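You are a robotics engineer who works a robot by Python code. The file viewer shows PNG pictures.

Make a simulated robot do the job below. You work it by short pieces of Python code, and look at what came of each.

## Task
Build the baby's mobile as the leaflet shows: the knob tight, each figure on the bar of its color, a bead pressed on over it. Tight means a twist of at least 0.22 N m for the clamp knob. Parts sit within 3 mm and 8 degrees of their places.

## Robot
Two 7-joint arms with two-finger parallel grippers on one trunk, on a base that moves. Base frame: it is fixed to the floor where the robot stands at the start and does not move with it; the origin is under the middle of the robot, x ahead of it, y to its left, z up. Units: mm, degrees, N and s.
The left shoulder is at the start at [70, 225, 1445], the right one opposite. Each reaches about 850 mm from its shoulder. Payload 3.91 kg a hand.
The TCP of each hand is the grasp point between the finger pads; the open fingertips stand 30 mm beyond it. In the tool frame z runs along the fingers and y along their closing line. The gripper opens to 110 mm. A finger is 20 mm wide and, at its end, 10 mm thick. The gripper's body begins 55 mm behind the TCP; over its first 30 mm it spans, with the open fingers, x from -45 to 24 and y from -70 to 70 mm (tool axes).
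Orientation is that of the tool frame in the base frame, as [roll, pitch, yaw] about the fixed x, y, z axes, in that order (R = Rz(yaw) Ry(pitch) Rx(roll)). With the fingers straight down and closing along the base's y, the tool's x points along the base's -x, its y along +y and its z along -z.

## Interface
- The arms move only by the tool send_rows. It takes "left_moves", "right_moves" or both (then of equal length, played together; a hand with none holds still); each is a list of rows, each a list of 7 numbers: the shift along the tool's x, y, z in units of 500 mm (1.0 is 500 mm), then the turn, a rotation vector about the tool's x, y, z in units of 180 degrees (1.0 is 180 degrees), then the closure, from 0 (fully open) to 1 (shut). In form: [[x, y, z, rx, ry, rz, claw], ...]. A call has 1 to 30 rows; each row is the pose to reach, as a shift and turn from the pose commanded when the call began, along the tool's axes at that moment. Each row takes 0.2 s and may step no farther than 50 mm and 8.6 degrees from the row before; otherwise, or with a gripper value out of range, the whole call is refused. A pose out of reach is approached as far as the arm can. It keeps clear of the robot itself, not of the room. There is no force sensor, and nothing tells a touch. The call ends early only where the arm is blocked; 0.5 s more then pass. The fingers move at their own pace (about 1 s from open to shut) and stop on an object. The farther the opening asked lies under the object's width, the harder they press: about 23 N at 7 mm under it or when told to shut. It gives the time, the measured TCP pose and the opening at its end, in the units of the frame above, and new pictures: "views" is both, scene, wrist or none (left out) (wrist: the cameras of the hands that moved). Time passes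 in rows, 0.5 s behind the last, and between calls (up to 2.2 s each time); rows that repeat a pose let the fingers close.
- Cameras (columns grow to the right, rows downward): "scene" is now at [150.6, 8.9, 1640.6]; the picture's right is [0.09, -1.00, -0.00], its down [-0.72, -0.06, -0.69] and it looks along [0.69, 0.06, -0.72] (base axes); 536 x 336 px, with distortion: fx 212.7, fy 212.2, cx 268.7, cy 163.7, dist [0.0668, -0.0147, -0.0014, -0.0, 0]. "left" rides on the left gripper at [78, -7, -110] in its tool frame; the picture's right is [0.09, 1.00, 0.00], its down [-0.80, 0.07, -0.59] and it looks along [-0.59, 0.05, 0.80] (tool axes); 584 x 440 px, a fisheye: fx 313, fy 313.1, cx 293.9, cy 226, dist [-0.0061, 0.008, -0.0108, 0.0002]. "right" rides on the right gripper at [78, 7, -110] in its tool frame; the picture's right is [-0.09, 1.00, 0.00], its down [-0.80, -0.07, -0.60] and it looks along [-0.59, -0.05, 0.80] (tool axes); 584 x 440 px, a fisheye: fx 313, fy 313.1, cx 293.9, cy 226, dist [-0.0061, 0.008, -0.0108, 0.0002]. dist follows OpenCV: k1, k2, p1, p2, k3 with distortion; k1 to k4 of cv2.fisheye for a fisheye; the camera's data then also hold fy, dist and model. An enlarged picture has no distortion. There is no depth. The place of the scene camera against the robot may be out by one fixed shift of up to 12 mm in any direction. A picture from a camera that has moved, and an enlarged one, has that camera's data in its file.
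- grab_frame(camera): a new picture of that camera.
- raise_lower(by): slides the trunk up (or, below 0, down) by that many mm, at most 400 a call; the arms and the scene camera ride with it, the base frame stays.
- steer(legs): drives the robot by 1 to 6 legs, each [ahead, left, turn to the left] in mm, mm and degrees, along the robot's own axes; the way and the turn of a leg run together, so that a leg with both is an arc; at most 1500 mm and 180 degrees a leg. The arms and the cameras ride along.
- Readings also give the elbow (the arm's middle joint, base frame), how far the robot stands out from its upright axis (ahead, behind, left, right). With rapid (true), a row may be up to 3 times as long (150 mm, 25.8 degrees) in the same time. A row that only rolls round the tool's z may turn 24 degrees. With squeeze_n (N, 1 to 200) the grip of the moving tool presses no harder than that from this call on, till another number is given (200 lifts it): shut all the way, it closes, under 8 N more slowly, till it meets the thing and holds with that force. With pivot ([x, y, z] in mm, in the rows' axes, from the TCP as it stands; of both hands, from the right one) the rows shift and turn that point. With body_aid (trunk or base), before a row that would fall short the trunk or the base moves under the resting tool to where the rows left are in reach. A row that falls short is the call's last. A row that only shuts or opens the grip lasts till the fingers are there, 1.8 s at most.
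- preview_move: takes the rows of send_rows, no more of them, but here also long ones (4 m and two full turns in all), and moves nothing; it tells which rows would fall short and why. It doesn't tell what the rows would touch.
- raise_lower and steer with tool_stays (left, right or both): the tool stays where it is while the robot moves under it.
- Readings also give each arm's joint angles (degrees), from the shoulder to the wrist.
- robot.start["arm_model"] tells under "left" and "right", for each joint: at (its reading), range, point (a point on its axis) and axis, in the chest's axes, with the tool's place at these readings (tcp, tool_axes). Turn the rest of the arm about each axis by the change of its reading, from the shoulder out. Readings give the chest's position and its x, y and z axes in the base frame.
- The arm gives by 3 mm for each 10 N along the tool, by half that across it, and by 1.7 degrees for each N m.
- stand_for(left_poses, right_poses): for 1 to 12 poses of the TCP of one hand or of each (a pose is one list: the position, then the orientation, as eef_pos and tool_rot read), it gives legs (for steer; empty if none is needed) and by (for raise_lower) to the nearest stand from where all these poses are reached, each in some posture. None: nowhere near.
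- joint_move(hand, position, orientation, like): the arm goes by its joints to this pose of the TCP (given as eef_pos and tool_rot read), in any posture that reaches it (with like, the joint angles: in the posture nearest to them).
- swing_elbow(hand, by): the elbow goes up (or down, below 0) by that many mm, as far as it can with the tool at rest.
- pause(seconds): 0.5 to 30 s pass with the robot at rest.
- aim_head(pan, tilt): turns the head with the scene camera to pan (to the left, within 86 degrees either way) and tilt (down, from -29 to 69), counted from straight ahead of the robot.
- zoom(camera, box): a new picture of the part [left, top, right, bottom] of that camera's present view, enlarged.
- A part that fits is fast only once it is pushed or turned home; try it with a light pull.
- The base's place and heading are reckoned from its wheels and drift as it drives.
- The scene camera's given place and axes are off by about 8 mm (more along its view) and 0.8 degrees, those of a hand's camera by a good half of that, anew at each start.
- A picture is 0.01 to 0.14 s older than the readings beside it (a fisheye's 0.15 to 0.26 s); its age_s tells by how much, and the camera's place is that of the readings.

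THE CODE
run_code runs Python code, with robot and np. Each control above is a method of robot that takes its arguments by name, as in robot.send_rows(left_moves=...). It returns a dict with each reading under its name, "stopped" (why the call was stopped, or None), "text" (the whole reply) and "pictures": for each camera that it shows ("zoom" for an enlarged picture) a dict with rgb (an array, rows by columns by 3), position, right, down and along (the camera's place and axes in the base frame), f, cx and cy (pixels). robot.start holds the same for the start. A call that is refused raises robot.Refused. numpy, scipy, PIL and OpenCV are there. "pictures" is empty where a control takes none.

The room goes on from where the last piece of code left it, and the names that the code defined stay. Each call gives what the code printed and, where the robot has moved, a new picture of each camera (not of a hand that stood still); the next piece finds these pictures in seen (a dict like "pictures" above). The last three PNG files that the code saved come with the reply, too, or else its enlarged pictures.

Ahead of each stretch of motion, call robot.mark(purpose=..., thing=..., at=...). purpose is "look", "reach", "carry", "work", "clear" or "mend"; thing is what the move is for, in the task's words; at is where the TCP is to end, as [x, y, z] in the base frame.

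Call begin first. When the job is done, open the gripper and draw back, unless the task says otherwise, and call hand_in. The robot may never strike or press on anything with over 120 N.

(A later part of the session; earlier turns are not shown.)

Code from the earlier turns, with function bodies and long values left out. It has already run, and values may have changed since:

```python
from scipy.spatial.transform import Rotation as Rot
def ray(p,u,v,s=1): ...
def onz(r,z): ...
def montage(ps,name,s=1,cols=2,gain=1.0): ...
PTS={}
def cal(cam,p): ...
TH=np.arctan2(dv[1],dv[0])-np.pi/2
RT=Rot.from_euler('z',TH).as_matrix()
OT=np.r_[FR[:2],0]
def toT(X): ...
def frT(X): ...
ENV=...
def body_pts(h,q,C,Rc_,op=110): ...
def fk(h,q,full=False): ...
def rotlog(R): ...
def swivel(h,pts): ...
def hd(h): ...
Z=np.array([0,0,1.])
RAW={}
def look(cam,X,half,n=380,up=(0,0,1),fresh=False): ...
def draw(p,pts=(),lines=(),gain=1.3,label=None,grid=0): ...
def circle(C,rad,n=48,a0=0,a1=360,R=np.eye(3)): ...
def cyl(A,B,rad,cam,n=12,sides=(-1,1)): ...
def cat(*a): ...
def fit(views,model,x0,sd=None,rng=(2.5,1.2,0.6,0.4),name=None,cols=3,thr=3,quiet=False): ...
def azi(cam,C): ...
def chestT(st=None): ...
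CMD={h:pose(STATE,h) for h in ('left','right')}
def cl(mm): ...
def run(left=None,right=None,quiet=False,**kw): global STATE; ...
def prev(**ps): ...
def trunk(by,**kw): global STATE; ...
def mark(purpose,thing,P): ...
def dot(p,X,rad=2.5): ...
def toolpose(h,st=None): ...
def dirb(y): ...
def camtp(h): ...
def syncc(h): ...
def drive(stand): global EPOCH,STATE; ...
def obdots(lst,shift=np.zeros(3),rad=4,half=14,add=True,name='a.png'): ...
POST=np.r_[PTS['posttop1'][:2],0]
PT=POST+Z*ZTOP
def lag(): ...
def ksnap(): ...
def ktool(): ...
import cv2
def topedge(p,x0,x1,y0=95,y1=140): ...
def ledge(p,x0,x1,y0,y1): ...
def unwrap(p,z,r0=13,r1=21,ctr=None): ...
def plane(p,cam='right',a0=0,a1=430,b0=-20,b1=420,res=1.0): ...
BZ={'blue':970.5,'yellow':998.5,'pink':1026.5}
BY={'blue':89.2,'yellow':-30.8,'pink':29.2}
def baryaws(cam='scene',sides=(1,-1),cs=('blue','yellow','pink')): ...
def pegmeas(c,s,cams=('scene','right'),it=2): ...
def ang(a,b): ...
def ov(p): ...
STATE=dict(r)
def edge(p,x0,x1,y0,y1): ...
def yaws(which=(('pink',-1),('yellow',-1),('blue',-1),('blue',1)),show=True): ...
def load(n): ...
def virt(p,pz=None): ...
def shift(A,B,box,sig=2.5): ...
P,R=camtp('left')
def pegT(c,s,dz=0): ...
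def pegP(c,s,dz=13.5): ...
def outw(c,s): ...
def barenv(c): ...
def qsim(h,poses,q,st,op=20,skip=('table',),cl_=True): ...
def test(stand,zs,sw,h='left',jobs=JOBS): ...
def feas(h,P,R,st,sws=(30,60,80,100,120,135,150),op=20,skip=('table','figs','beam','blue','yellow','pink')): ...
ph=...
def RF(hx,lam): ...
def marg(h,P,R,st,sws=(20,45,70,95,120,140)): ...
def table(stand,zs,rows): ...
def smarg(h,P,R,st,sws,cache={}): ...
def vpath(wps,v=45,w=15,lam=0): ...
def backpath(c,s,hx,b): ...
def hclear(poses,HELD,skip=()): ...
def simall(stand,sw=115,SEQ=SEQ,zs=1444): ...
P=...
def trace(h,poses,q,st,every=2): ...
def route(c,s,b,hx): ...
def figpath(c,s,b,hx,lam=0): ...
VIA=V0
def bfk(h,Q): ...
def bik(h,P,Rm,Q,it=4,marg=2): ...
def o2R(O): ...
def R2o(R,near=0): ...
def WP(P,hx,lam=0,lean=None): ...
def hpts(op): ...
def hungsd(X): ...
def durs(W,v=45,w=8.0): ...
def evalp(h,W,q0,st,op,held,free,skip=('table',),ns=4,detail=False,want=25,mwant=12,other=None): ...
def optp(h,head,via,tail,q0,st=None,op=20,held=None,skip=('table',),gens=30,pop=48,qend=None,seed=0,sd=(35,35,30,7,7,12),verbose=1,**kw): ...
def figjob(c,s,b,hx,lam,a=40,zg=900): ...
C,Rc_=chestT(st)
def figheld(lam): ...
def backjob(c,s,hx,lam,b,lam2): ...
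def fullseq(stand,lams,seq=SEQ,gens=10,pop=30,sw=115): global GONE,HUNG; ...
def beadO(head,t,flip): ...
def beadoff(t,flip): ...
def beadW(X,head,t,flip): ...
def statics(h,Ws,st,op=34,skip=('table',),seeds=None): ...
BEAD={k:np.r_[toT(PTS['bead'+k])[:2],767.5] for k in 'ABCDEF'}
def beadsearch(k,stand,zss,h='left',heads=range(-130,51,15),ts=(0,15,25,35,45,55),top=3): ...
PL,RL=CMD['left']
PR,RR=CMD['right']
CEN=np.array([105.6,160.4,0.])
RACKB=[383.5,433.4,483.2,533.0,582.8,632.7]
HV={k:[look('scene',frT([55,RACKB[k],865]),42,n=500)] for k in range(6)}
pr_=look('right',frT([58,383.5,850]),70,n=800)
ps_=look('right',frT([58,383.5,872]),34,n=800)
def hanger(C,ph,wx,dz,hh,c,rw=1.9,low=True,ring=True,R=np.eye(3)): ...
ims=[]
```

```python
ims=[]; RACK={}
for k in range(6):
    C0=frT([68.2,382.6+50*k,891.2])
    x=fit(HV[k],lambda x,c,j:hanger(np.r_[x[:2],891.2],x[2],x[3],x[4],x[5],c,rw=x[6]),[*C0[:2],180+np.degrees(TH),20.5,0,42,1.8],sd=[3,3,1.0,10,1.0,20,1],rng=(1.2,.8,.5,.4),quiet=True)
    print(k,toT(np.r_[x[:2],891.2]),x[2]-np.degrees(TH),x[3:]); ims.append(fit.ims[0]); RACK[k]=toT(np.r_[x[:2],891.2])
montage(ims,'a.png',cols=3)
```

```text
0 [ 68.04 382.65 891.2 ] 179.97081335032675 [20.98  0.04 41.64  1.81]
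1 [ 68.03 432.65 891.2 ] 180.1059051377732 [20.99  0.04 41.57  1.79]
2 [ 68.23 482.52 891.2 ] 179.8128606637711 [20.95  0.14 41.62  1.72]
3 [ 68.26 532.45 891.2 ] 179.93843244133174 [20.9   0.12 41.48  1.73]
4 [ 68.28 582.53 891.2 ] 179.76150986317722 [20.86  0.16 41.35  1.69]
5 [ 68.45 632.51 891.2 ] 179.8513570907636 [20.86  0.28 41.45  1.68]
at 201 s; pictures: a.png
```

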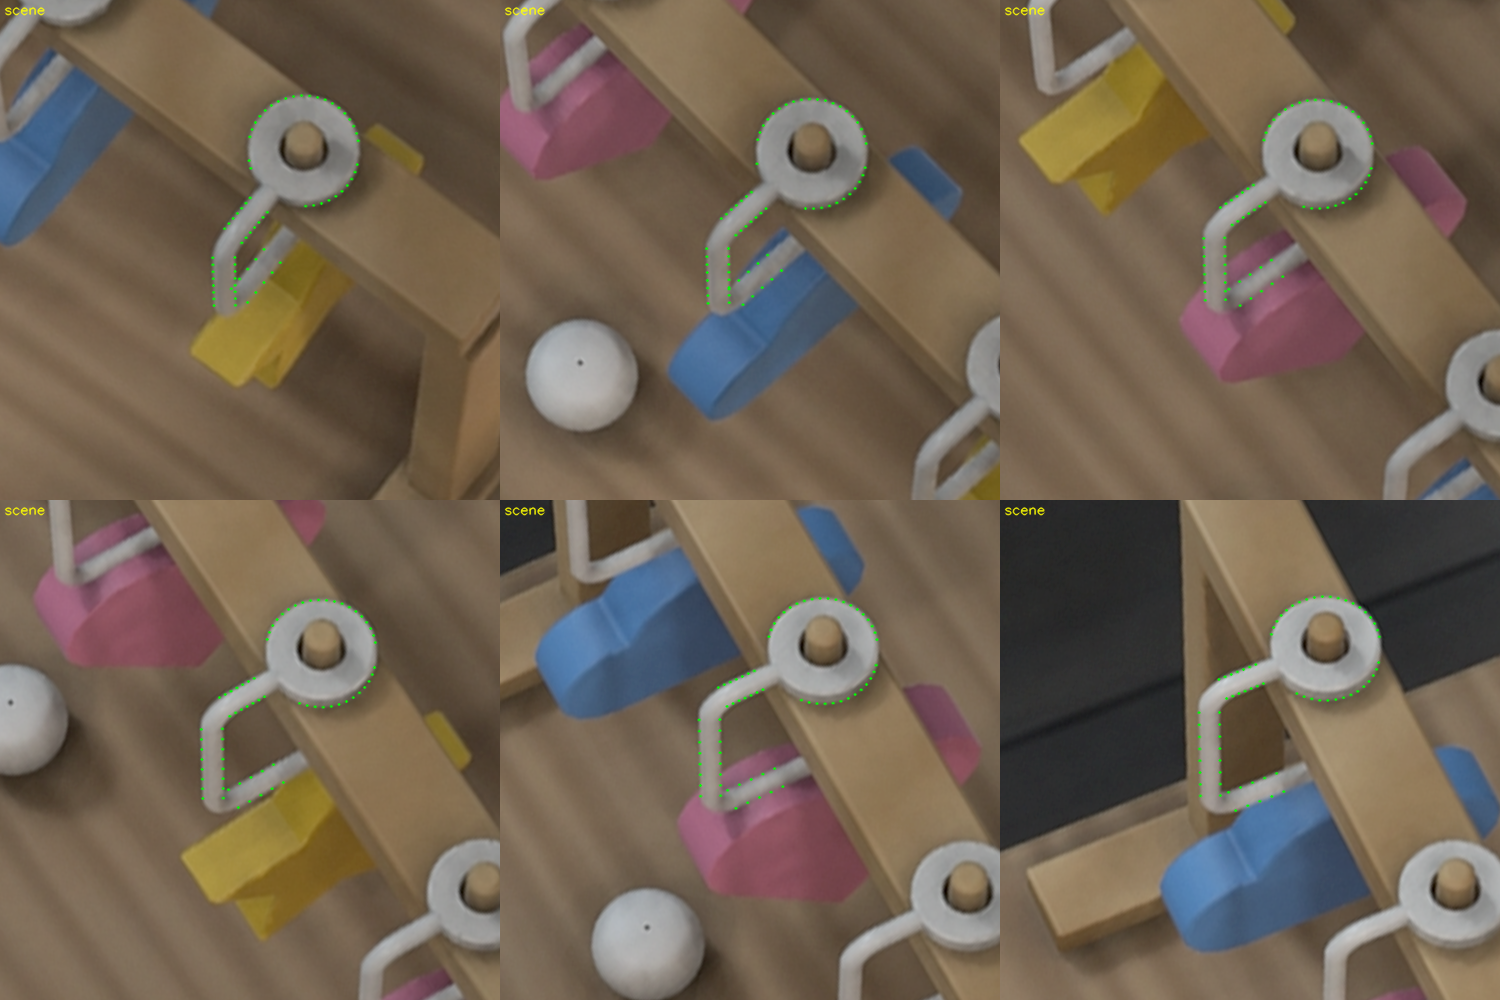

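```python
WX=24.0
mark('reach','figures on the rack',frT([44,383,945]))
r=drive((-290,400,-41))
r=robot.aim_head(pan=33,tilt=58); STATE=dict(r); RAW.clear()
obdots([('scene','bead'+k) for k in 'ABCDEF'],rad=9,half=22,add=False)
```

```text
leg [-71.81722535490407, 132.1022084333456, -40.87829758261564]
t 203.4 stopped None chest z 1442.4
  left T [  52.91   70.42 1166.  ] err [-2.32  4.45  1.01] [ 0.21  0.48 -0.36] open 25.9 q [  64.   44. -101.   93.    7.   41. -119.] sw 97
  right T [ -64.79   83.24 1188.6 ] err [-1.24  3.81  2.76] [ 0.19 -0.05 -0.12] open 56.5 q [ 117.   30. -116.  124.  -67.   13.  100.] sw 139
stand [-285.98  397.83] -41.52170241738436
scene beadA [ 2.06 -0.24  0.  ] 2
scene beadB [-1.74 -2.87  0.  ] 2
scene beadC [ 7.72  1.09 -0.  ] 15
scene beadD [ 0.79 -5.02  0.  ] 18
scene beadE [-0.92 -5.64 -0.  ] 16
scene beadF [5.83 8.16 0.  ] 3
at 205 s; pictures: scene, right, left, a.png
```

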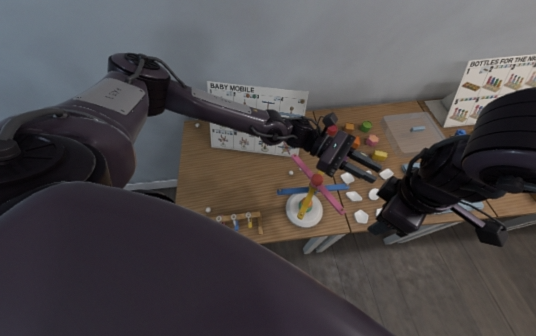

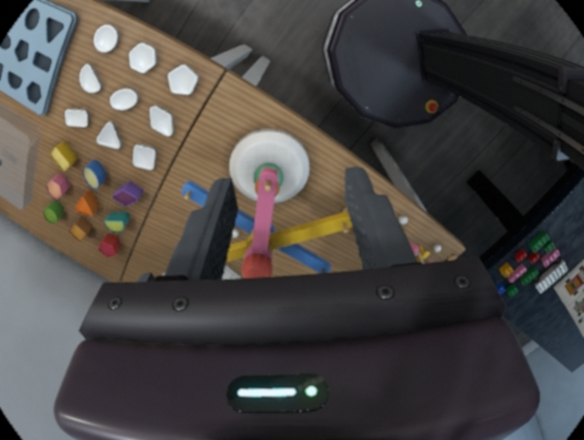

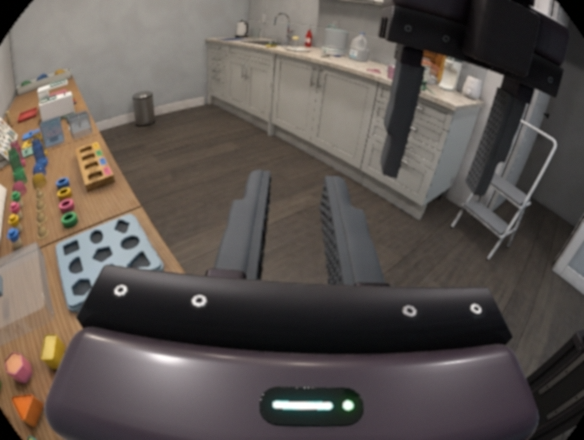

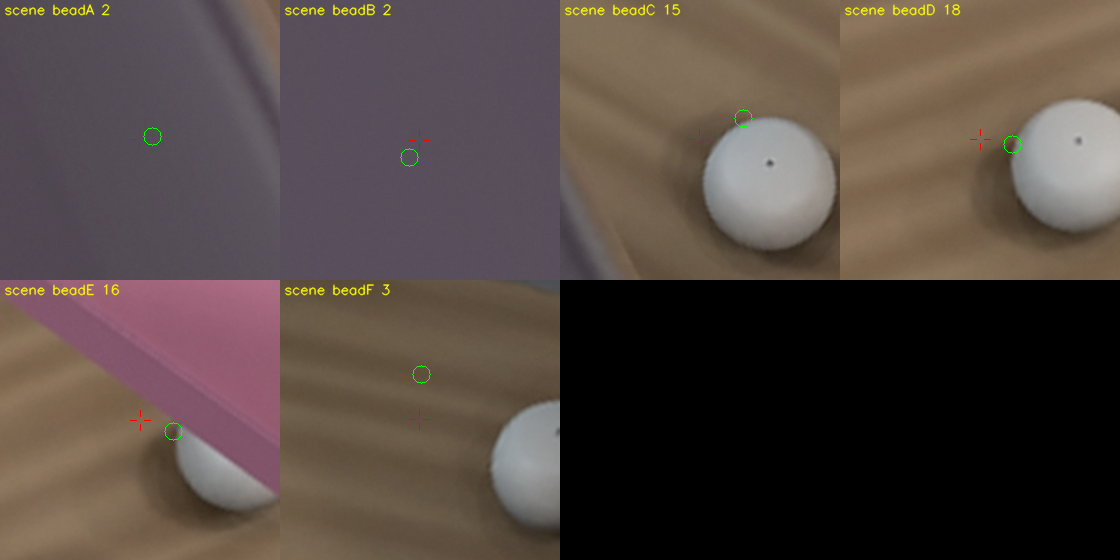

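```python
TP={k:toT(v) for k,v in PTS.items()}; TP['knob']=CEN+Z*1049.3
def seedot(cam,n,shift,rad=6,half=18):
    X=frT(TP[n])+shift; p=look(cam,X,half,n=280); u,v,s=dot(p,X,rad); im=draw(p,[X],label=f'{cam} {n} {s:.0f}'); cv2.circle(im,(int(round(u)),int(round(v))),9,(0,255,0),1)
    Y=onz(ray(cal(cam,p),u,v),X[2]); print(cam,n,toT(Y)-TP[n],round(s)); return Y,s,im,(p,u,v)
sh=lambda a,b:RT@np.array([a,b,0.])
O=[seedot('scene','beadC',sh(4,-11)),seedot('scene','beadD',sh(-3,-15)),seedot('scene','beadF',sh(4,-22)),seedot('scene','knob',sh(-3,-11)),seedot('right','knob',sh(-3,-11)),seedot('right','beadA',sh(2,-9)),seedot('right','beadB',sh(4,-9))]
montage([o[2] for o in O],'a.png',cols=4)
```

```text
scene beadC [  2.61 -11.45  -0.  ] 87
scene beadD [ -5.41 -14.52  -0.  ] 82
scene beadF [  4.74 -21.42  -0.  ] 61
scene knob [ -6.12 -10.19  -0.  ] 55
right knob [-6.16 -9.56 -0.  ] 50
right beadA [ 0.31 -8.67 -0.  ] 60
right beadB [ 3.2  -8.66 -0.  ] 55
at 205 s; pictures: a.png
```

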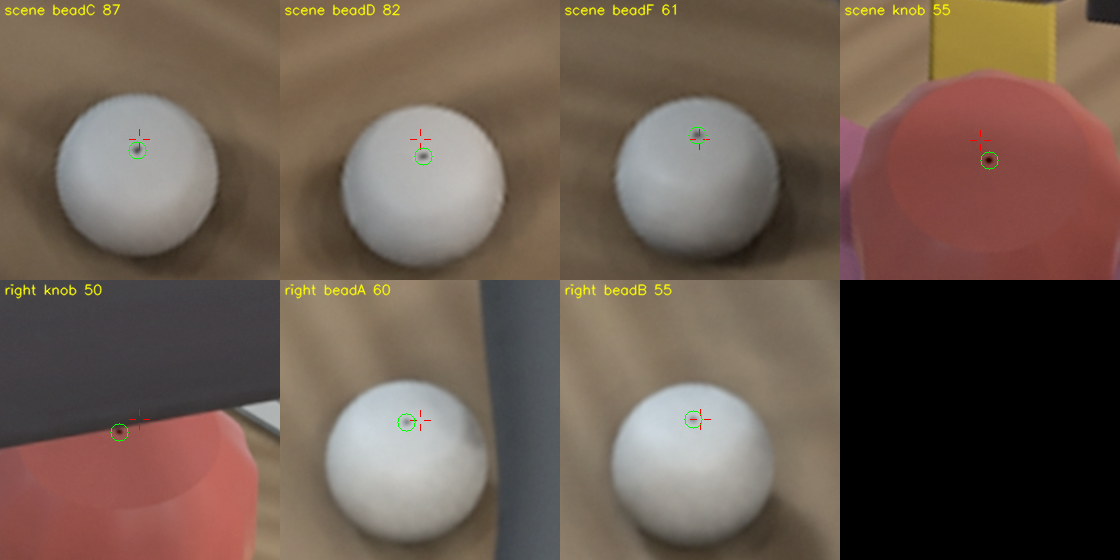

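```python
nm=['beadC','beadD','beadF','knob','knob','beadA','beadB']; A=np.array([TP[n][:2] for n in nm]); Bp=np.array([o[0][:2] for o in O])
def reanchor(A,Bp):
    global RT,OT,TH,POST,PT
    a=A-A.mean(0); b=Bp-Bp.mean(0); th=np.arctan2((a[:,0]*b[:,1]-a[:,1]*b[:,0]).sum(),(a*b).sum()); print('turn',np.degrees(th-TH))
    TH=th; RT=Rot.from_euler('z',TH).as_matrix(); OT=np.r_[Bp.mean(0)-RT[:2,:2]@A.mean(0),0]
    print('res',toT(np.c_[Bp,0*Bp[:,0]])[:,:2]-A)
    for k in PTS: PTS[k]=frT(TP[k])
    POST=frT(CEN); PT=POST+Z*1040
reanchor(A,Bp)
x,y,h_=STATE['robot x, y, heading']; print('stand',toT([x,y,0]),h_-np.degrees(TH),chestT()[0])
for h in CMD: syncc(h); print(h,toT(CMD[h][0]),R2o(RT.T@CMD[h][1]),np.degrees(rotlog(CMD[h][1].T@toolpose(h)[1])))
o=yaws(which=(('pink',-1),('pink',1),('yellow',-1),('yellow',1),('blue',-1),('blue',1)))
```

```text
turn -1.2913077911955382
res [[-0.   -0.27]
 [ 0.23 -0.5 ]
 [ 0.82  0.2 ]
 [-0.01 -0.07]
 [-0.06  0.56]
 [-0.38 -0.03]
 [-0.6   0.11]]
stand [-285.37  399.33    0.  ] -40.23039462618882 [-280.76  396.67 1442.4 ]
left [  61.33   79.55 1166.18] [ -57.19  -66.84 -130.95] [-0.49 -0.18 -0.49]
right [ -59.21   89.66 1187.37] [   0.      0.   -138.91] [-0.16 -0.17  0.1 ]
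pink -1 [   7.27  111.28 1039.5 ] yaw 26.66 r 110.1
pink 1 [ 203.82  209.59 1039.5 ] yaw 26.48 r 109.7
yellow -1 [  15.68  223.53 1011.7 ] yaw -34.95 r 109.7
yellow 1 [ 195.71   97.31 1011.7 ] yaw -35.12 r 110.1
blue -1 [102.63  50.78 983.9 ] yaw 88.44 r 109.9
blue 1 [108.62 270.56 983.9 ] yaw 88.44 r 109.9
centre [105.63 160.67 983.9 ]
at 205 s; pictures: b.png
```

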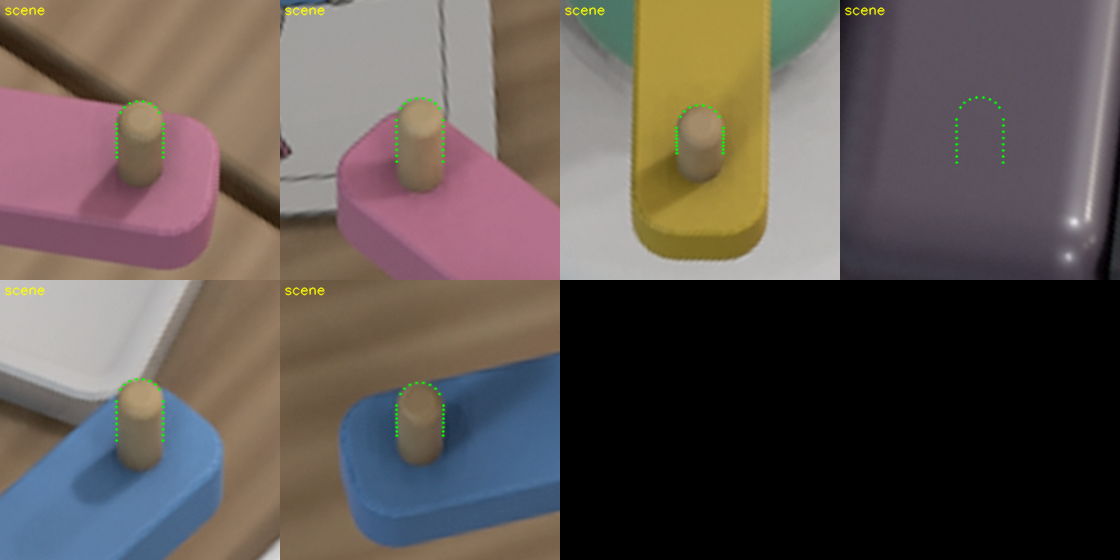

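```python
CEN=np.array([105.6,160.5,0.]); POST=frT(CEN)
for c in BZ: ENV[c]=barenv(c)
FIGW=np.array([[0,0,-1.5,9],[-21,0,-4,2],[-21,0,-22,2],[-21,0,-41,2],[-10,0,-41.5,2],[0,0,-42,3]]+[[x,0,z,7] for x in (-24,0,24) for z in (-53,-72,-92)],float)
def figW(ring,hx,lam,wx=None):
    wx=wx or (24 if abs(lam)<12 else 25); O=WP([0,0,0],hx,lam)[3:]; return np.r_[np.array(ring)-hd(hx)*wx-Z*8-o2R(O)[:,2]*19,O]
def figheld(lam):
    w=figW([0,0,0],0,lam); X=FIGW.copy(); X[:,:3]=(X[:,:3]-w[:3])@o2R(w[3:]); return X
def sft(w,d): return np.r_[w[:3]+np.array(d,float),w[3:]]
def nowW(h,near=0): return np.r_[toT(CMD[h][0]),R2o(RT.T@CMD[h][1],near)]
def nowq(h): return np.array(STATE[h+'_joint angles'],float)
def wrows(W,vs=None,claw=None,v=45,w=8.0):
    "rows along the waypoints W (first = start); vs: {segment: mm per row}; claw: one value or {segment: value}"
    W=np.array(W,float); sp=np.full(len(W)-1,float(v))
    for k,x in (vs or {}).items(): sp[k]=x
    for f in (1,1.05,1.1,1.2,1.35,1.6,2.2):
        d=np.maximum(durs(W,sp,w),0.3)*f; T=np.r_[0,np.cumsum(d)]; N=int(np.ceil(T[-1]+1)); tt=np.linspace(-.5,T[-1]+.5,N+1)[1:]; ks=np.linspace(-.5,.5,9)
        X=np.array([[np.interp(np.clip(t+ks,0,T[-1]),T,W[:,j]).mean() for j in range(6)] for t in tt]); X[-1]=W[-1]; A=np.r_[W[:1],X]; R=o2R(A[:,3:])
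        rv_=np.degrees(Rot.from_matrix(R[:-1].transpose(0,2,1)@R[1:]).as_rotvec()); an=np.linalg.norm(rv_,axis=1); pure=np.linalg.norm(rv_[:,:2],axis=1)<0.01
        if np.all((an<8.5)|(pure&(an<23.5))) and np.linalg.norm(np.diff(A[:,:3],axis=0),axis=1).max()<49.5: break
    sg=np.minimum(np.searchsorted(T,np.clip(tt,1e-6,None))-1,len(W)-2); out=[]
    for x,R_,i in zip(X,R[1:],sg):
        c=claw if not isinstance(claw,dict) else claw[max(k for k in claw if k<=i)]
        out.append((frT(x[:3]),RT@R_,c))
    return out
def armenv(h,q,op=110):
    C,Rc_=chestT(); X,rad,lab=body_pts(h,np.array(q,float),C,Rc_,op); p,R=fk(h,np.array(q,float)); H=hpts(op); k=[l not in('hand','cam') for l in lab]
    X=np.r_[X[k],(H[:,:3]@R.T+p)@Rc_.T+C]; rad=np.r_[rad[k],H[:,3]]
    return lambda F:(np.sqrt(((F[:,None]-X[None])**2).sum(2))-rad).min(1)
ENV.pop('rhand',None)
# right hand aside
w0=nowW('right',-140); w1=np.r_[-99,-66,1045,beadO(48,55,False)]; w1[5]-=360
WR,qR,_=optp('right',[w0],[w0*0.66+w1*0.34,w0*0.33+w1*0.67],[w1],nowq('right'),op=110,gens=12,pop=30,verbose=2)
```

```text
cost 6.9 rows 7 err 0.0 marg 16 chest 142 env 128 pink@0.75 q [  85.   64. -130.   90.  -13.   45.   41.] sw 109
    0 0.25 [ -63.   76. 1175.    3.    3. -138.] [ 115.   35. -119.  124.  -63.   10.   94.] 0.0 21 142 131 pink
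    0 0.5 [ -66.   63. 1163.    6.    7. -138.] [ 114.   41. -121.  124.  -59.    8.   88.] 0.0 24 150 129 pink
    0 0.75 [ -69.   50. 1151.    9.   10. -137.] [ 112.   47. -123.  123.  -55.    7.   81.] 0.0 24 160 128 pink
    0 1.0 [ -73.   37. 1139.   13.   14. -137.] [ 110.   53. -125.  122.  -50.    7.   73.] 0.0 22 172 130 pink
    1 0.25 [ -76.   24. 1127.   16.   17. -136.] [ 108.   57. -127.  120.  -46.    9.   67.] 0.0 20 184 132 pink
    1 0.5 [ -79.   11. 1115.   19.   21. -135.] [ 106.   61. -128.  118.  -42.   12.   60.] 0.0 19 198 133 pink
    1 0.75 [ -83.   -2. 1104.   22.   24. -135.] [ 104.   64. -129.  114.  -38.   16.   54.] 0.0 18 213 136 pink
    1 1.0 [ -86.  -15. 1092.   25.   27. -134.] [ 101.   65. -130.  111.  -33.   20.   50.] 0.0 17 228 139 pink
    2 0.25 [ -89.  -27. 1080.   28.   31. -134.] [  98.   66. -131.  106.  -29.   26.   46.] 0.0 16 244 144 pink
    2 0.5 [ -92.  -40. 1068.   31.   34. -133.] [  94.   66. -131.  101.  -24.   32.   43.] 0.0 16 261 150 pink
    2 0.75 [ -96.  -53. 1057.   34.   38. -133.] [  90.   65. -131.   96.  -19.   38.   41.] 0.0 16 279 158 pink
    2 1.0 [ -99.  -66. 1045.   37.   41. -132.] [  85.   64. -130.   90.  -13.   45.   41.] 0.0 17 296 167 pink
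at 205 s; pictures: none, as the robot has not moved
```

```python
def swb(h,Q):
    p,R,pts,axs=bfk(h,Q); return np.array([swivel(h,x) for x in pts])
ENV['rhand']=armenv('right',qR)
GONE=set(); HUNG=[]
lam=-10; wG=figW(RACK[0],0,lam); w0=nowW('left',-130); wE=sft(wG,[-3,0,34])
via=[w0*(1-l)+wE*l for l in (0.3,0.6,0.87)]
via[0][:3]=[60,190,1150]; via[1][:3]=[50,300,1090]; via[2][:3]=[42,372,990]
WL,qL,_=optp('left',[w0],via,[wE,wG],nowq('left'),op=26,gens=20,pop=40,verbose=2,qend=lambda Q:np.clip(np.abs(swb('left',Q)-114)-4,0,None)**2*0.02)
pl=wrows(WL,{len(WL)-2:14},cl(26)); pr=wrows(WR,None,cl(110)); print(len(pl),len(pr))
N=len(pl); prev(left=pl,right=pr+[pr[-1]]*(N-len(pr)))
```

```text
cost 20.1 rows 20 err 0.0 marg 23 chest 140 env 13 beam@4.0 q [  60.   53. -115.  107.  -46.  -20.   -3.] sw 110
    0 0.25 [  61.  107. 1162.  -54.  -62. -121.] [  66.   50. -102.   99.    1.   38. -112.] 0.0 45 233 76 knob
    0 0.5 [  61.  135. 1158.  -50.  -57. -111.] [  69.   55. -103.  104.   -7.   35. -105.] 0.0 44 215 82 knob
    0 0.75 [  60.  162. 1154.  -47.  -52. -101.] [  72.   59. -103.  109.  -14.   31.  -97.] 0.0 39 198 78 knob
    0 1.0 [  60.  190. 1150.  -43.  -47.  -92.] [  74.   64. -104.  114.  -21.   28.  -89.] 0.0 34 182 70 knob
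    1 0.25 [  58.  218. 1135.  -39.  -42.  -82.] [  76.   67. -105.  117.  -27.   24.  -81.] 0.0 31 169 52 knob
    1 0.5 [  55.  245. 1120.  -36.  -37.  -72.] [  76.   69. -105.  120.  -32.   20.  -73.] 0.0 28 159 61 knob
    1 0.75 [  52.  272. 1105.  -32.  -32.  -62.] [  77.   72. -106.  123.  -37.   16.  -65.] 0.0 25 150 77 yellow
    1 1.0 [  50.  300. 1090.  -29.  -27.  -52.] [  77.   73. -107.  125.  -42.   11.  -56.] 0.0 23 145 85 yellow
    2 0.25 [  48.  318. 1065.  -26.  -22.  -44.] [  75.   72. -108.  125.  -44.    5.  -48.] 0.0 23 150 78 yellow
    2 0.5 [  46.  336. 1040.  -23.  -18.  -35.] [  73.   71. -110.  124.  -45.   -0.  -40.] 0.0 24 155 78 yellow
    2 0.75 [  44.  354. 1015.  -19.  -13.  -26.] [  71.   69. -111.  123.  -47.   -6.  -31.] 0.0 25 147 81 beam
    2 1.0 [ 42. 372. 990. -16.  -9. -17.] [  69.   66. -113.  122.  -48.  -12.  -21.] 0.0 26 140 59 beam
    3 0.25 [ 43. 375. 976. -15.  -7. -13.] [  67.   64. -113.  120.  -48.  -14.  -16.] 0.0 28 140 47 beam
    3 0.5 [ 43. 377. 963. -13.  -4.  -9.] [  66.   61. -113.  118.  -49.  -17.  -11.] 0.0 30 141 34 beam
    3 0.75 [ 44. 380. 949. -12.  -2.  -4.] [  65.   58. -114.  116.  -50.  -19.   -5.] 0.0 32 142 23 beam
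    3 1.0 [ 44. 383. 936. -10.  -0.   0.] [  63.   56. -114.  113.  -51.  -21.    0.] 0.0 33 144 13 beam
    4 0.5 [ 46. 383. 919. -10.  -0.   0.] [  62.   54. -114.  110.  -48.  -21.   -2.] 0.0 33 154 4 beam
    4 1.0 [ 47. 383. 902. -10.  -0.   0.] [  60.   53. -115.  107.  -46.  -20.   -3.] 0.0 32 165 0 beam
23 8
every row is in reach
at 205 s; pictures: scene
```

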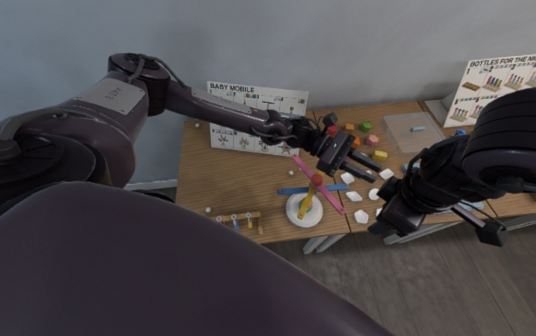

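```python
WL[-1]=sft(wG,[-1.5,0,26]); WL[-2]=sft(wG,[-3,-2,50])
pl=wrows(WL,{len(WL)-2:20},cl(26))
mark('reach','yellow star',frT(wG[:3]))
r=run(left=pl,right=pr)
def ringfit(cams,C,ph,sdz=.01,half=30,low=False,sdp=3):
    "C: ring top centre (table frame), ph: table heading of the wire"
    Cb=frT(C); vs=[look(c,Cb+dirb(ph+np.degrees(TH))*7-Z*4,half,n=520) for c in cams]
    x=fit(vs,lambda x,c,j:hanger(x[:3],x[3],20.95,0,41.5,c,rw=1.78,low=low),[*Cb,ph+np.degrees(TH)],sd=[4,4,sdz,sdp],rng=(2.5,1.4,.8,.5,.4),quiet=True)
    return toT(x[:3]),x[3]-np.degrees(TH)
C,ph=ringfit(['left'],RACK[0],180); print(C,ph,C-RACK[0]); ims=list(fit.ims)
C2,ph2=ringfit(['left'],RACK[0],180,sdz=5); print(C2,ph2)
P,R=camtp('left'); print('tcp',toT(P),R2o(RT.T@R),'cmd',nowW('left'))
ims+=[draw(look('right',frT(RACK[0]),60,n=520),[frT(RACK[0]),P+R[:,2]*30]),draw(look('scene',frT(RACK[0]),60,n=520),[frT(RACK[0])])]
montage(ims,'a.png',cols=3)
```

```text
t 210.3 stopped None chest z 1443.9
  left T [ 48.84 381.61 930.  ] err [3.05 0.89 2.09] [ 0.17  0.61 -0.32] open 25.9 q [  63.   55. -114.  112.  -51.  -20.   -1.] sw 109
  right T [ -97.39  -65.77 1042.8 ] err [ 1.18  1.12 -2.2 ] [-0.    0.   -0.03] open 109.9 q [  81.   65. -124.   90.  -18.   44.   38.] sw 106
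Traceback (most recent call last):
  File "code165", line 10, in <module>
    C,ph=ringfit(['left'],RACK[0],180); print(C,ph,C-RACK[0]); ims=list(fit.ims)
         ~~~~~~~^^^^^^^^^^^^^^^^^^^^^^
  File "code165", line 8, in ringfit
    x=fit(vs,lambda x,c,j:hanger(x[:3],x[3],20.95,0,41.5,c,rw=1.78,low=low),[*Cb,ph+np.degrees(TH)],sd=[4,4,sdz,sdp],rng=(2.5,1.4,.8,.5,.4),quiet=True)
  File "code24", line 41, in fit
    x=least_squares(res,x,loss='cauchy',f_scale=max(0.08,rg/5)).x
      ~~~~~~~~~~~~~^^^^^^^^^^^^^^^^^^^^^^^^^^^^^^^^^^^^^^^^^^^^
  File "code24", line 39, in res
    r=[((proj(pc,model(x,pc['position'],k)[0])-d[0])*d[1]).sum(1)[d[2]]*p['mm'] for k,(p,pc,d) in enumerate(zip(views,pcs,data))]
         ~~~~~~~~~~~~~~~~~~~~~~~~~~~~~~~~~~~~~^~~~~
ValueError: operands could not be broadcast together with shapes (63,2) (62,2)
at 210 s; pictures: scene, right, left, 831_zoom.png
```

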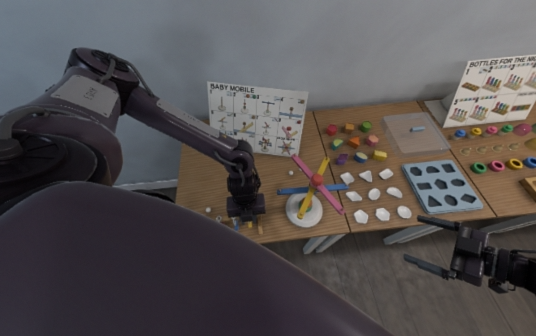

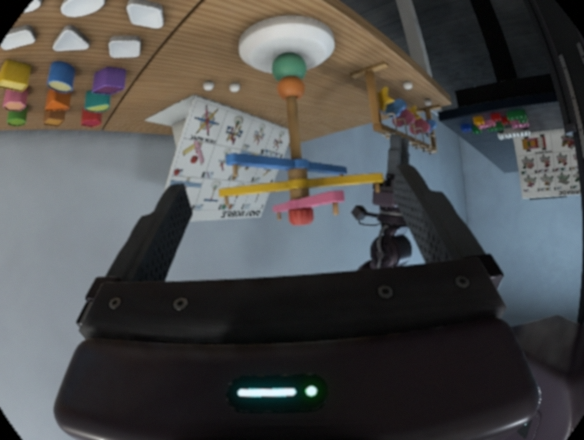

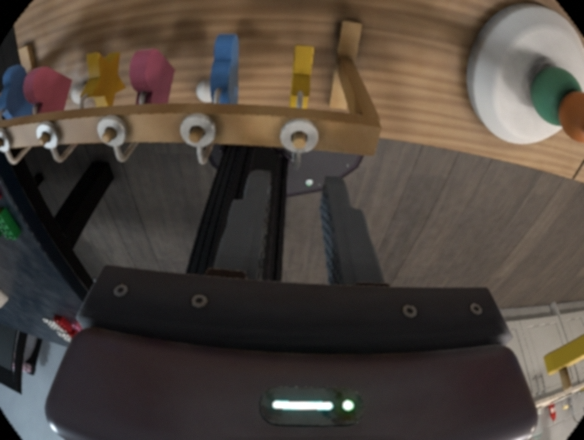

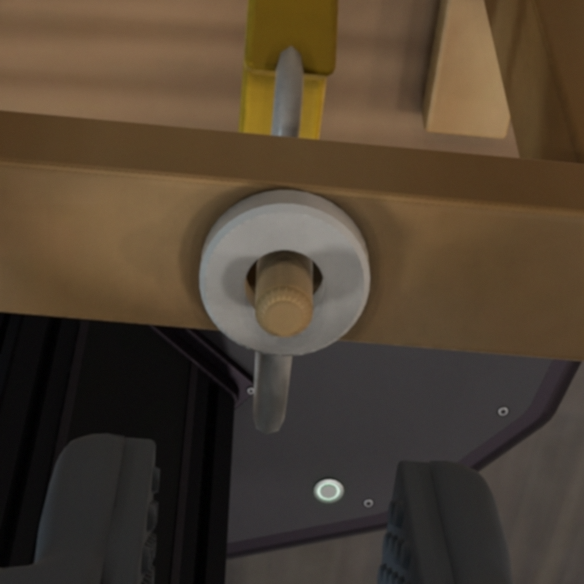

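```python
def hanger2(C,ph,c,ph0,az,vert=False,low=False,hor=(11,19),inner=False,R=np.eye(3)):
    e=R@dirb(ph); U=R@Z; parts=[]
    for dz,a0,a1 in ((0,100,260),(3,-75,75)):
        ang=az+np.linspace(a0,a1,22); k=np.abs((ang-ph0+180)%360-180)>22; P,T=circle(C-U*dz,9.0,22,az+a0,az+a1,R); parts.append((P[k],T[k]))
    if inner: parts.append(circle(C,3.75,14,az-70,az+70,R))
    if hor: parts.append(cyl(C-U*1.6+e*hor[0],C-U*1.6+e*hor[1],1.78,c,7))
    if vert: parts.append(cyl(C-U*7+e*20.95,C-U*36+e*20.95,1.78,c,8))
    if low: parts.append(cyl(C-U*41.5+e*low[0],C-U*41.5+e*low[1],1.78,c,6))
    return cat(*parts)
def ringfit(cam,C,ph,sdz=.01,half=30,sdp=3,p=None,rng=(2.5,1.4,.8,.5,.4),**kw):
    Cb=frT(C); pb=ph+np.degrees(TH); p=p or look(cam,Cb+dirb(pb)*5-Z*4,half,n=520); az=azi(cal(cam,p)['position'],Cb)
    x=fit([p],lambda x,c,j:hanger2(x[:3],x[3],c,pb,az,**kw),[*Cb,pb],sd=[4,4,sdz,sdp],rng=rng,quiet=True); ringfit.p=p
    return toT(x[:3]),x[3]-np.degrees(TH)
C,ph=ringfit('left',RACK[0],180); print(C,ph,C-RACK[0]); ims=list(fit.ims)
C2,ph2=ringfit('left',C,180,sdz=8); print(C2,ph2)
P,R=camtp('left'); print('tcp',toT(P),R2o(RT.T@R),'cmd',nowW('left'))
ims+=[draw(look('right',frT(RACK[0]),60,n=520),[frT(RACK[0]),P+R[:,2]*30]),draw(look('scene',frT(RACK[0]),60,n=520),[frT(RACK[0])])]
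montage(ims,'a.png',cols=3)
montage([draw(look('left',frT([67,520,840]),90,n=800)),draw(look('left',frT(BEAD['A']),30,n=800))],'b.png')
```

```text
[ 66.65 383.44 891.2 ] 179.87343019981518 [-1.39  0.78  0.  ]
[ 67.07 383.5  891.98] 179.90933930115636
tcp [ 47.72 382.35 931.75] [-10.46   0.49  -0.27] cmd [ 45.84 382.65 927.91 -10.    -0.     0.  ]
at 210 s; pictures: a.png, b.png
```

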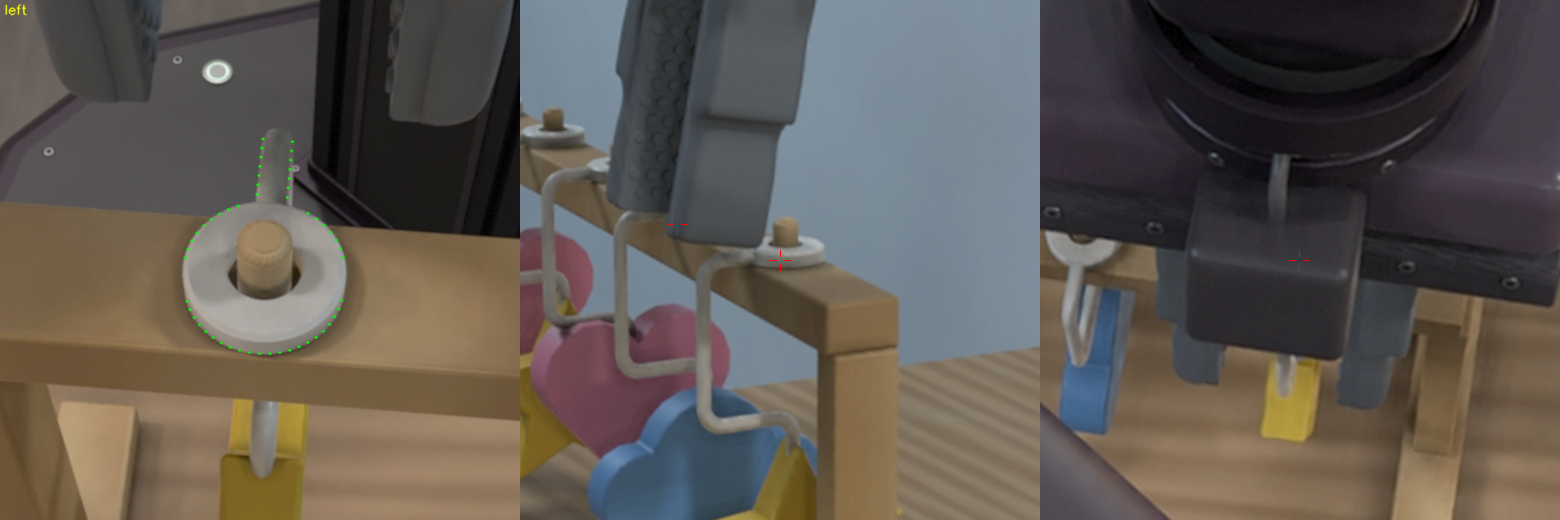

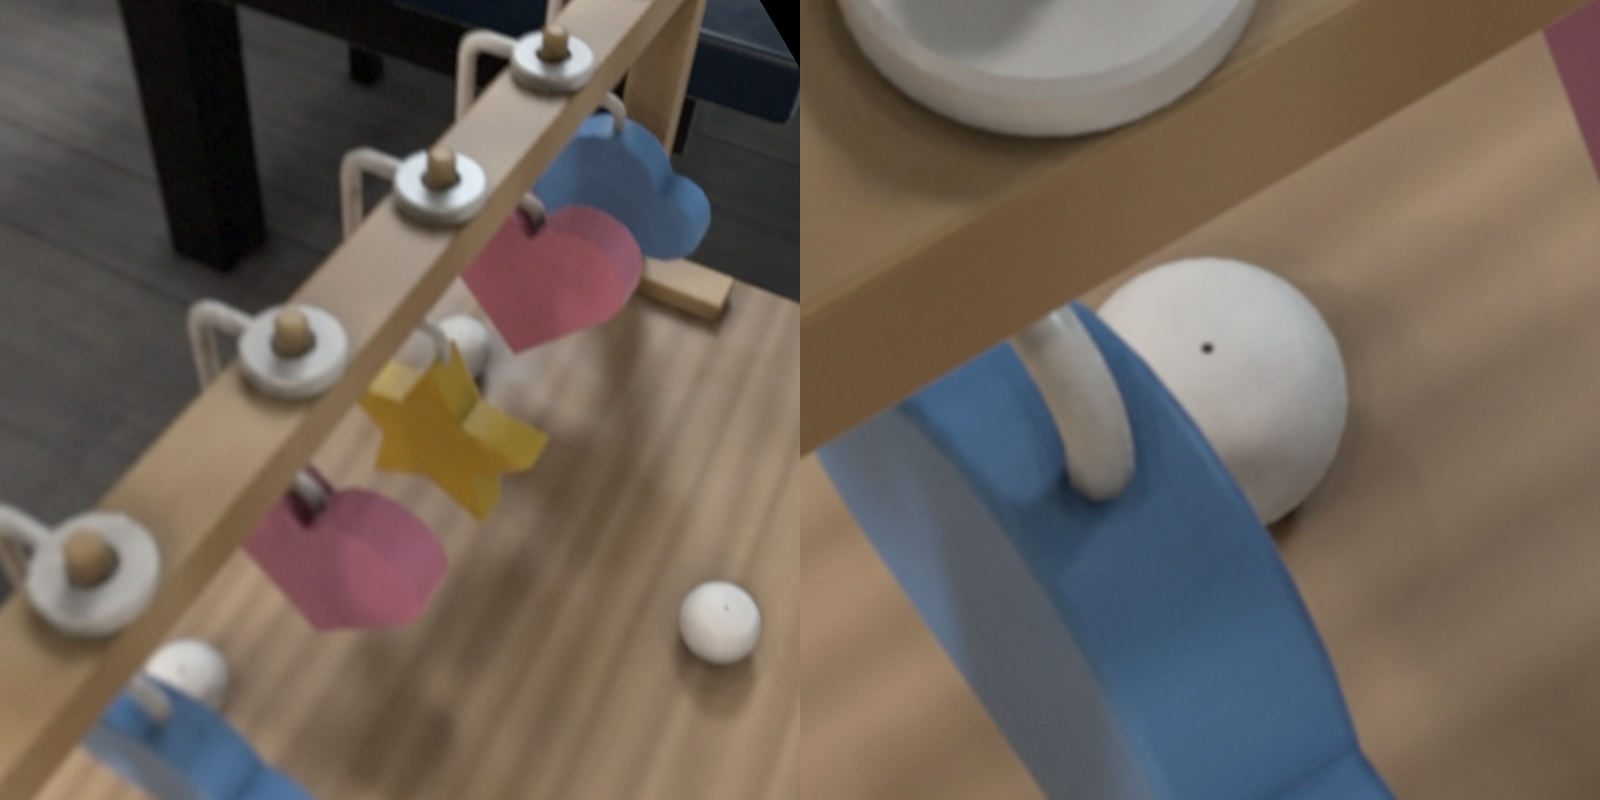

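```python
def grabdelta(k,lam,show=True):
    C,ph=ringfit('left',RACK[k],180); P,R=camtp('left'); Pa,_=toolpose('left')
    C2,ph2=ringfit('left',C,180,sdz=8,p=ringfit.p); zrel=0.5*(C2[2]-toT(P)[2])+0.5*(891.2-toT(Pa)[2])
    C3,ph3=ringfit('left',np.r_[C2[:2],toT(P)[2]+zrel],180,p=ringfit.p)
    d=figW(C3,0,lam)[:3]-toT(P); print('ring',C3,round(ph3,1),'size z',round(C2[2],1),'delta',d,'hand',R2o(RT.T@toolpose('left')[1]))
    if show: montage(fit.ims,'a.png')
    return d
d=grabdelta(0,-10,False); w0=nowW('left'); wg=sft(w0,d)
mark('reach','yellow star',frT(wg[:3]))
pl=wrows([w0,sft(w0,[d[0],d[1],-5]),wg],{0:8,1:14},cl(26)); pl+=[(*pl[-1][:2],1.0)]
r=run(left=pl)
def inhand(lam,hx=0,guess=None):
    P,R=camtp('left'); g=toT(P+R@(figheld(lam)[0,:3]-o2R(WP([0,0,0],0,lam)[3:]).T@Z*-1.5 if guess is None else guess))
    C,ph=ringfit('left',g,hx+180,sdz=4,hor=None,inner=False,sdp=.01); t=R.T@(frT(C)-P); print('ring in tool',t,'T',C); return t
t=inhand(-10); print('nominal',o2R(WP([0,0,0],0,-10)[3:]).T@(-figW([0,0,0],0,-10)[:3]))
montage([fit.ims[0],draw(look('right',frT(RACK[0]),50,n=520))],'a.png')
```

```text
ring [ 67.12 383.49 892.09] 179.9 size z 892.1 delta [ -1.3    1.14 -28.95] hand [-10.43   0.51  -0.27]
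t 212.8 stopped None chest z 1444.0
  left T [ 45.92 384.05 901.9 ] err [0.97 1.01 2.94] [ 0.25  0.67 -0.34] open 3.5 q [  59.   53. -114.  107.  -47.  -20.   -4.] sw 110
ring in tool [22.66  0.33  5.52] T [ 67.39 385.89 892.56]
nominal [22.25  0.    6.95]
at 213 s; pictures: scene, left, a.png
```

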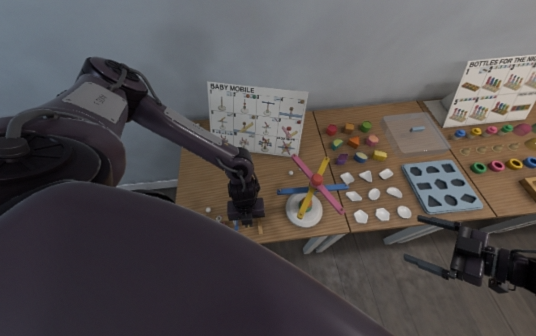

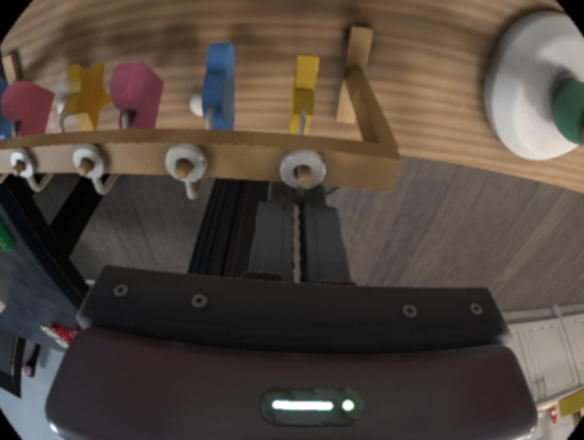

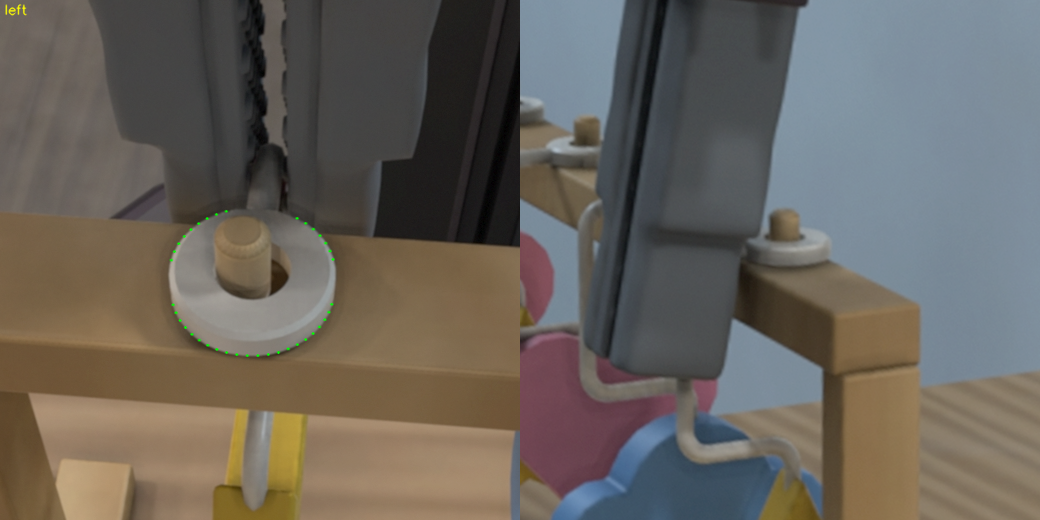

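```python
def ringW(ring,hx,lam,t): O=WP([0,0,0],hx,lam)[3:]; return np.r_[np.array(ring)-o2R(O)@t,O]
def carryplan(k,c,s,hx,lam,t,w0=None,q0=None,d0=(0,0,0),via=None,gens=22,verbose=1,**kw):
    w0=nowW('left') if w0 is None else w0; q0=nowq('left') if q0 is None else q0; ph=outw(c,s)
    wQ=ringW(pegT(c,s,3+19),hx,lam,t); via=np.array(VIA[c,s] if via is None else via,float)
    d=via[-1]-wQ[:3]; d[2]=0; d/=np.linalg.norm(d); d=d+hd(ph)*1.2; wA=sft(wQ,d/np.linalg.norm(d)*42)
    h1=sft(w0,np.array(d0)+[0,0,16.5]); h2=sft(h1,[-46,0,1]); pts=np.r_[[h2[:3]+[-6,-8,50]],via]
    L=np.r_[0,np.cumsum(np.linalg.norm(np.diff(np.r_[[h2[:3]],pts,[wA[:3]]],axis=0),axis=1))]; L=(L/L[-1])[1:-1]
    V=[np.r_[p,w0[3:]*(1-l)+wA[3:]*l] for p,l in zip(pts,L)]; GONE.add(k)
    W,q,_=optp('left',[w0,h1,h2],V,[wA,wQ],q0,op=4,held=figheld(lam),gens=gens,pop=44,verbose=verbose,**kw)
    return W,q
W,q=carryplan(0,'yellow',1,145.0,-10,t,d0=(0,-1,0),verbose=2)
pl=wrows(W,{0:8,1:24,len(W)-2:16},1.0); print(len(pl)); prev(left=pl[:30])
```

```text
cost 20.6 rows 21 err 0.0 marg 12 chest 33 env 17 beam@2.25 q [ 70.  15. -86.  60. -72. -23. 135.] sw 106
    0 0.5 [ 45. 383. 907. -10.   0.   0.] [  60.   53. -114.  108.  -47.  -21.   -3.] 0.0 33 161 -13 beam
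    0 1.0 [ 45. 383. 915. -10.   0.   0.] [  60.   54. -114.  109.  -48.  -21.   -2.] 0.0 33 157 -5 beam
    1 0.5 [ 22. 383. 916. -10.   0.   0.] [  59.   53. -114.  111.  -48.  -24.   -0.] 0.0 33 138 6 beam
    1 1.0 [ -1. 383. 916. -10.   0.   0.] [  58.   51. -115.  113.  -47.  -27.    2.] 0.0 32 119 17 beam
    2 0.25 [-13. 378. 937. -10.  -0.   5.] [  58.   51. -113.  118.  -51.  -29.   11.] 0.0 30 97 17 beam
    2 0.5 [-24. 373. 958.  -9.  -1.   9.] [  59.   51. -111.  122.  -55.  -31.   20.] 0.0 26 74 29 beam
    2 0.75 [-36. 368. 979.  -9.  -1.  14.] [  60.   50. -110.  126.  -59.  -32.   31.] 0.0 22 53 40 beam
    2 1.0 [-48. 363. 999.  -8.  -1.  18.] [  61.   48. -108.  129.  -64.  -33.   42.] 0.0 19 33 52 beam
    3 0.25 [ -25.  369. 1015.   -8.   -1.   24.] [  63.   53. -106.  131.  -66.  -30.   46.] 0.0 17 44 34 beam
    3 0.5 [  -3.  375. 1031.   -7.   -1.   29.] [  66.   58. -104.  133.  -68.  -27.   49.] 0.0 15 59 30 beam
    3 0.75 [  19.  381. 1047.   -6.   -1.   35.] [  68.   62. -103.  135.  -70.  -24.   53.] 0.0 13 77 42 beam
    3 1.0 [  42.  387. 1064.   -6.   -2.   41.] [  71.   67. -101.  136.  -71.  -20.   56.] 0.0 12 96 57 beam
    4 0.25 [  81.  370. 1058.   -5.   -2.   50.] [ 72.  66. -99. 129. -71. -18.  60.] 0.0 13 133 49 beam
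    4 0.5 [ 120.  354. 1052.   -3.   -2.   58.] [ 72.  64. -98. 122. -71. -16.  63.] 0.0 13 170 59 beam
    4 0.75 [ 159.  337. 1046.   -2.   -3.   67.] [ 73.  61. -97. 114. -70. -14.  67.] 0.0 14 207 70 blue
    4 1.0 [ 198.  320. 1040.   -1.   -3.   76.] [ 73.  58. -96. 105. -70. -12.  71.] 0.0 14 245 86 pink
    5 0.25 [ 229.  304. 1039.   -0.   -3.   83.] [ 74.  55. -95.  98. -70. -11.  74.] 0.0 14 271 74 pink
    5 0.5 [ 260.  287. 1039.    1.   -3.   90.] [ 74.  51. -94.  90. -70. -10.  77.] 0.0 14 277 70 pink
    5 0.75 [ 291.  271. 1038.    2.   -3.   97.] [ 74.  47. -93.  81. -70.  -9.  80.] 0.0 14 271 74 pink
    5 1.0 [ 322.  255. 1037.    3.   -4.  104.] [ 75.  43. -93.  72. -69.  -7.  82.] 0.0 15 262 84 pink
    6 0.25 [ 315.  225. 1039.    4.   -4.  111.] [ 74.  38. -92.  69. -70.  -9.  90.] 0.0 14 254 72 pink
    6 0.5 [ 307.  195. 1041.    4.   -4.  118.] [ 74.  34. -90.  66. -71. -11.  98.] 0.0 13 244 71 pink
    6 0.75 [ 300.  165. 1044.    5.   -5.  125.] [ 74.  29. -89.  62. -71. -12. 106.] 0.0 13 233 60 pink
    6 1.0 [ 293.  136. 1046.    6.   -5.  131.] [ 74.  24. -88.  57. -71. -14. 112.] 0.0 13 222 59 pink
    7 0.25 [ 283.  122. 1042.    7.   -5.  135.] [ 74.  21. -88.  56. -71. -15. 116.] 0.0 13 216 63 pink
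    7 0.5 [ 274.  109. 1038.    7.   -6.  138.] [ 73.  19. -87.  54. -70. -17. 120.] 0.0 14 209 46 yellow
    7 0.75 [ 264.   95. 1034.    8.   -6.  142.] [ 72.  16. -87.  52. -70. -18. 124.] 0.0 14 202 29 yellow
    7 1.0 [ 255.   82. 1030.    8.   -6.  145.] [ 72.  13. -87.  50. -70. -19. 127.] 0.0 14 195 17 yellow
    8 0.5 [ 234.   83. 1030.    8.   -6.  145.] [ 71.  15. -86.  55. -71. -21. 131.] 0.0 13 197 11 yellow
    8 1.0 [ 213.   85. 1030.    8.   -6.  145.] [ 70.  15. -86.  60. -72. -23. 135.] 0.0 12 198 -3 yellow
26
every row is in reach
at 213 s; pictures: scene
```

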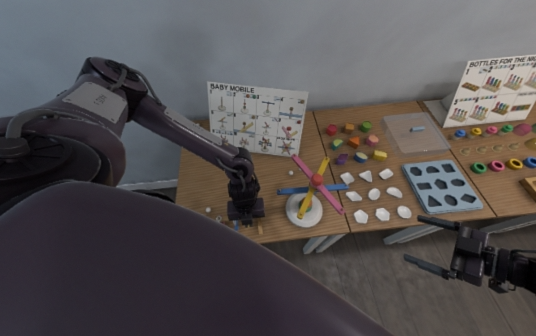

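```python
_evalp0=evalp
def evalp(h,W,*a,**k):
    r=_evalp0(h,W,*a,**k); return (r[0]+np.linalg.norm(np.diff(W[...,:3],axis=1),axis=2).sum(1)*0.02,)+tuple(r[1:])
def carryplan(k,c,s,hx,lam,t,w0=None,q0=None,d0=(0,0,0),via=None,gens=26,verbose=1,**kw):
    w0=nowW('left') if w0 is None else w0; q0=nowq('left') if q0 is None else q0; ph=outw(c,s)
    wQ=ringW(pegT(c,s,3+19-1.3)+hd(ph)*3,hx,lam,t); via=np.array(VIA[c,s] if via is None else via,float)
    d=via[-1]-wQ[:3]; d[2]=0; d/=np.linalg.norm(d); d=d+hd(ph)*1.2; wA=sft(wQ,d/np.linalg.norm(d)*40)
    h1=sft(w0,np.array(d0)+[0,0,16.5]); h2=sft(h1,[-46,0,1]); pts=np.r_[[h2[:3]+[-6,-8,50]],via]
    L=np.r_[0,np.cumsum(np.linalg.norm(np.diff(np.r_[[h2[:3]],pts,[wA[:3]]],axis=0),axis=1))]; L=(L/L[-1])[1:-1]
    V=[np.r_[p,w0[3:]*(1-l)+wA[3:]*l] for p,l in zip(pts,L)]; GONE.add(k)
    W,q,_=optp('left',[w0,h1,h2],V,[wA,wQ],q0,op=4,held=figheld(lam),gens=gens,pop=44,verbose=verbose,sd=(22,22,20,5,5,8),**kw)
    return W,q
W,q=carryplan(0,'yellow',1,145.0,-10,t,d0=(0,-1,0)); print(np.round(W))
pl=wrows(W,{0:8,1:24,len(W)-2:15},1.0); print(len(pl)); print(qsim('left',pl,nowq('left'),None,op=4,skip=('table','beam','figs','yellow','up1')),hclear(pl[5:-3],figheld(-10)))
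prev(left=pl[:30])
```

```text
cost 34.6 rows 21 err 0.0 marg 12 chest 51 env 16 beam@2.25 q [ 70.  15. -85.  59. -72. -23. 134.] sw 105
[[  45.  384.  899.  -10.    0.    0.]
 [  45.  383.  915.  -10.    0.    0.]
 [  -1.  383.  916.  -10.    0.    0.]
 [ -37.  370.  997.  -11.   -1.   22.]
 [  28.  360. 1041.   -9.   -1.   43.]
 [ 168.  306. 1022.   -2.   -2.   76.]
 [ 269.  219. 1025.    4.   -4.  105.]
 [ 276.  164. 1027.    6.   -5.  127.]
 [ 255.   81. 1028.    8.   -6.  145.]
 [ 215.   83. 1028.    8.   -6.  145.]]
26
(array([ 69.94,  14.8 , -85.35,  58.63, -71.58, -23.19, 134.13]), 0, 12, (25, 'pink', 'hand'), 8) (18, 'yellow', 17)
every row is in reach
at 213 s; pictures: scene
```

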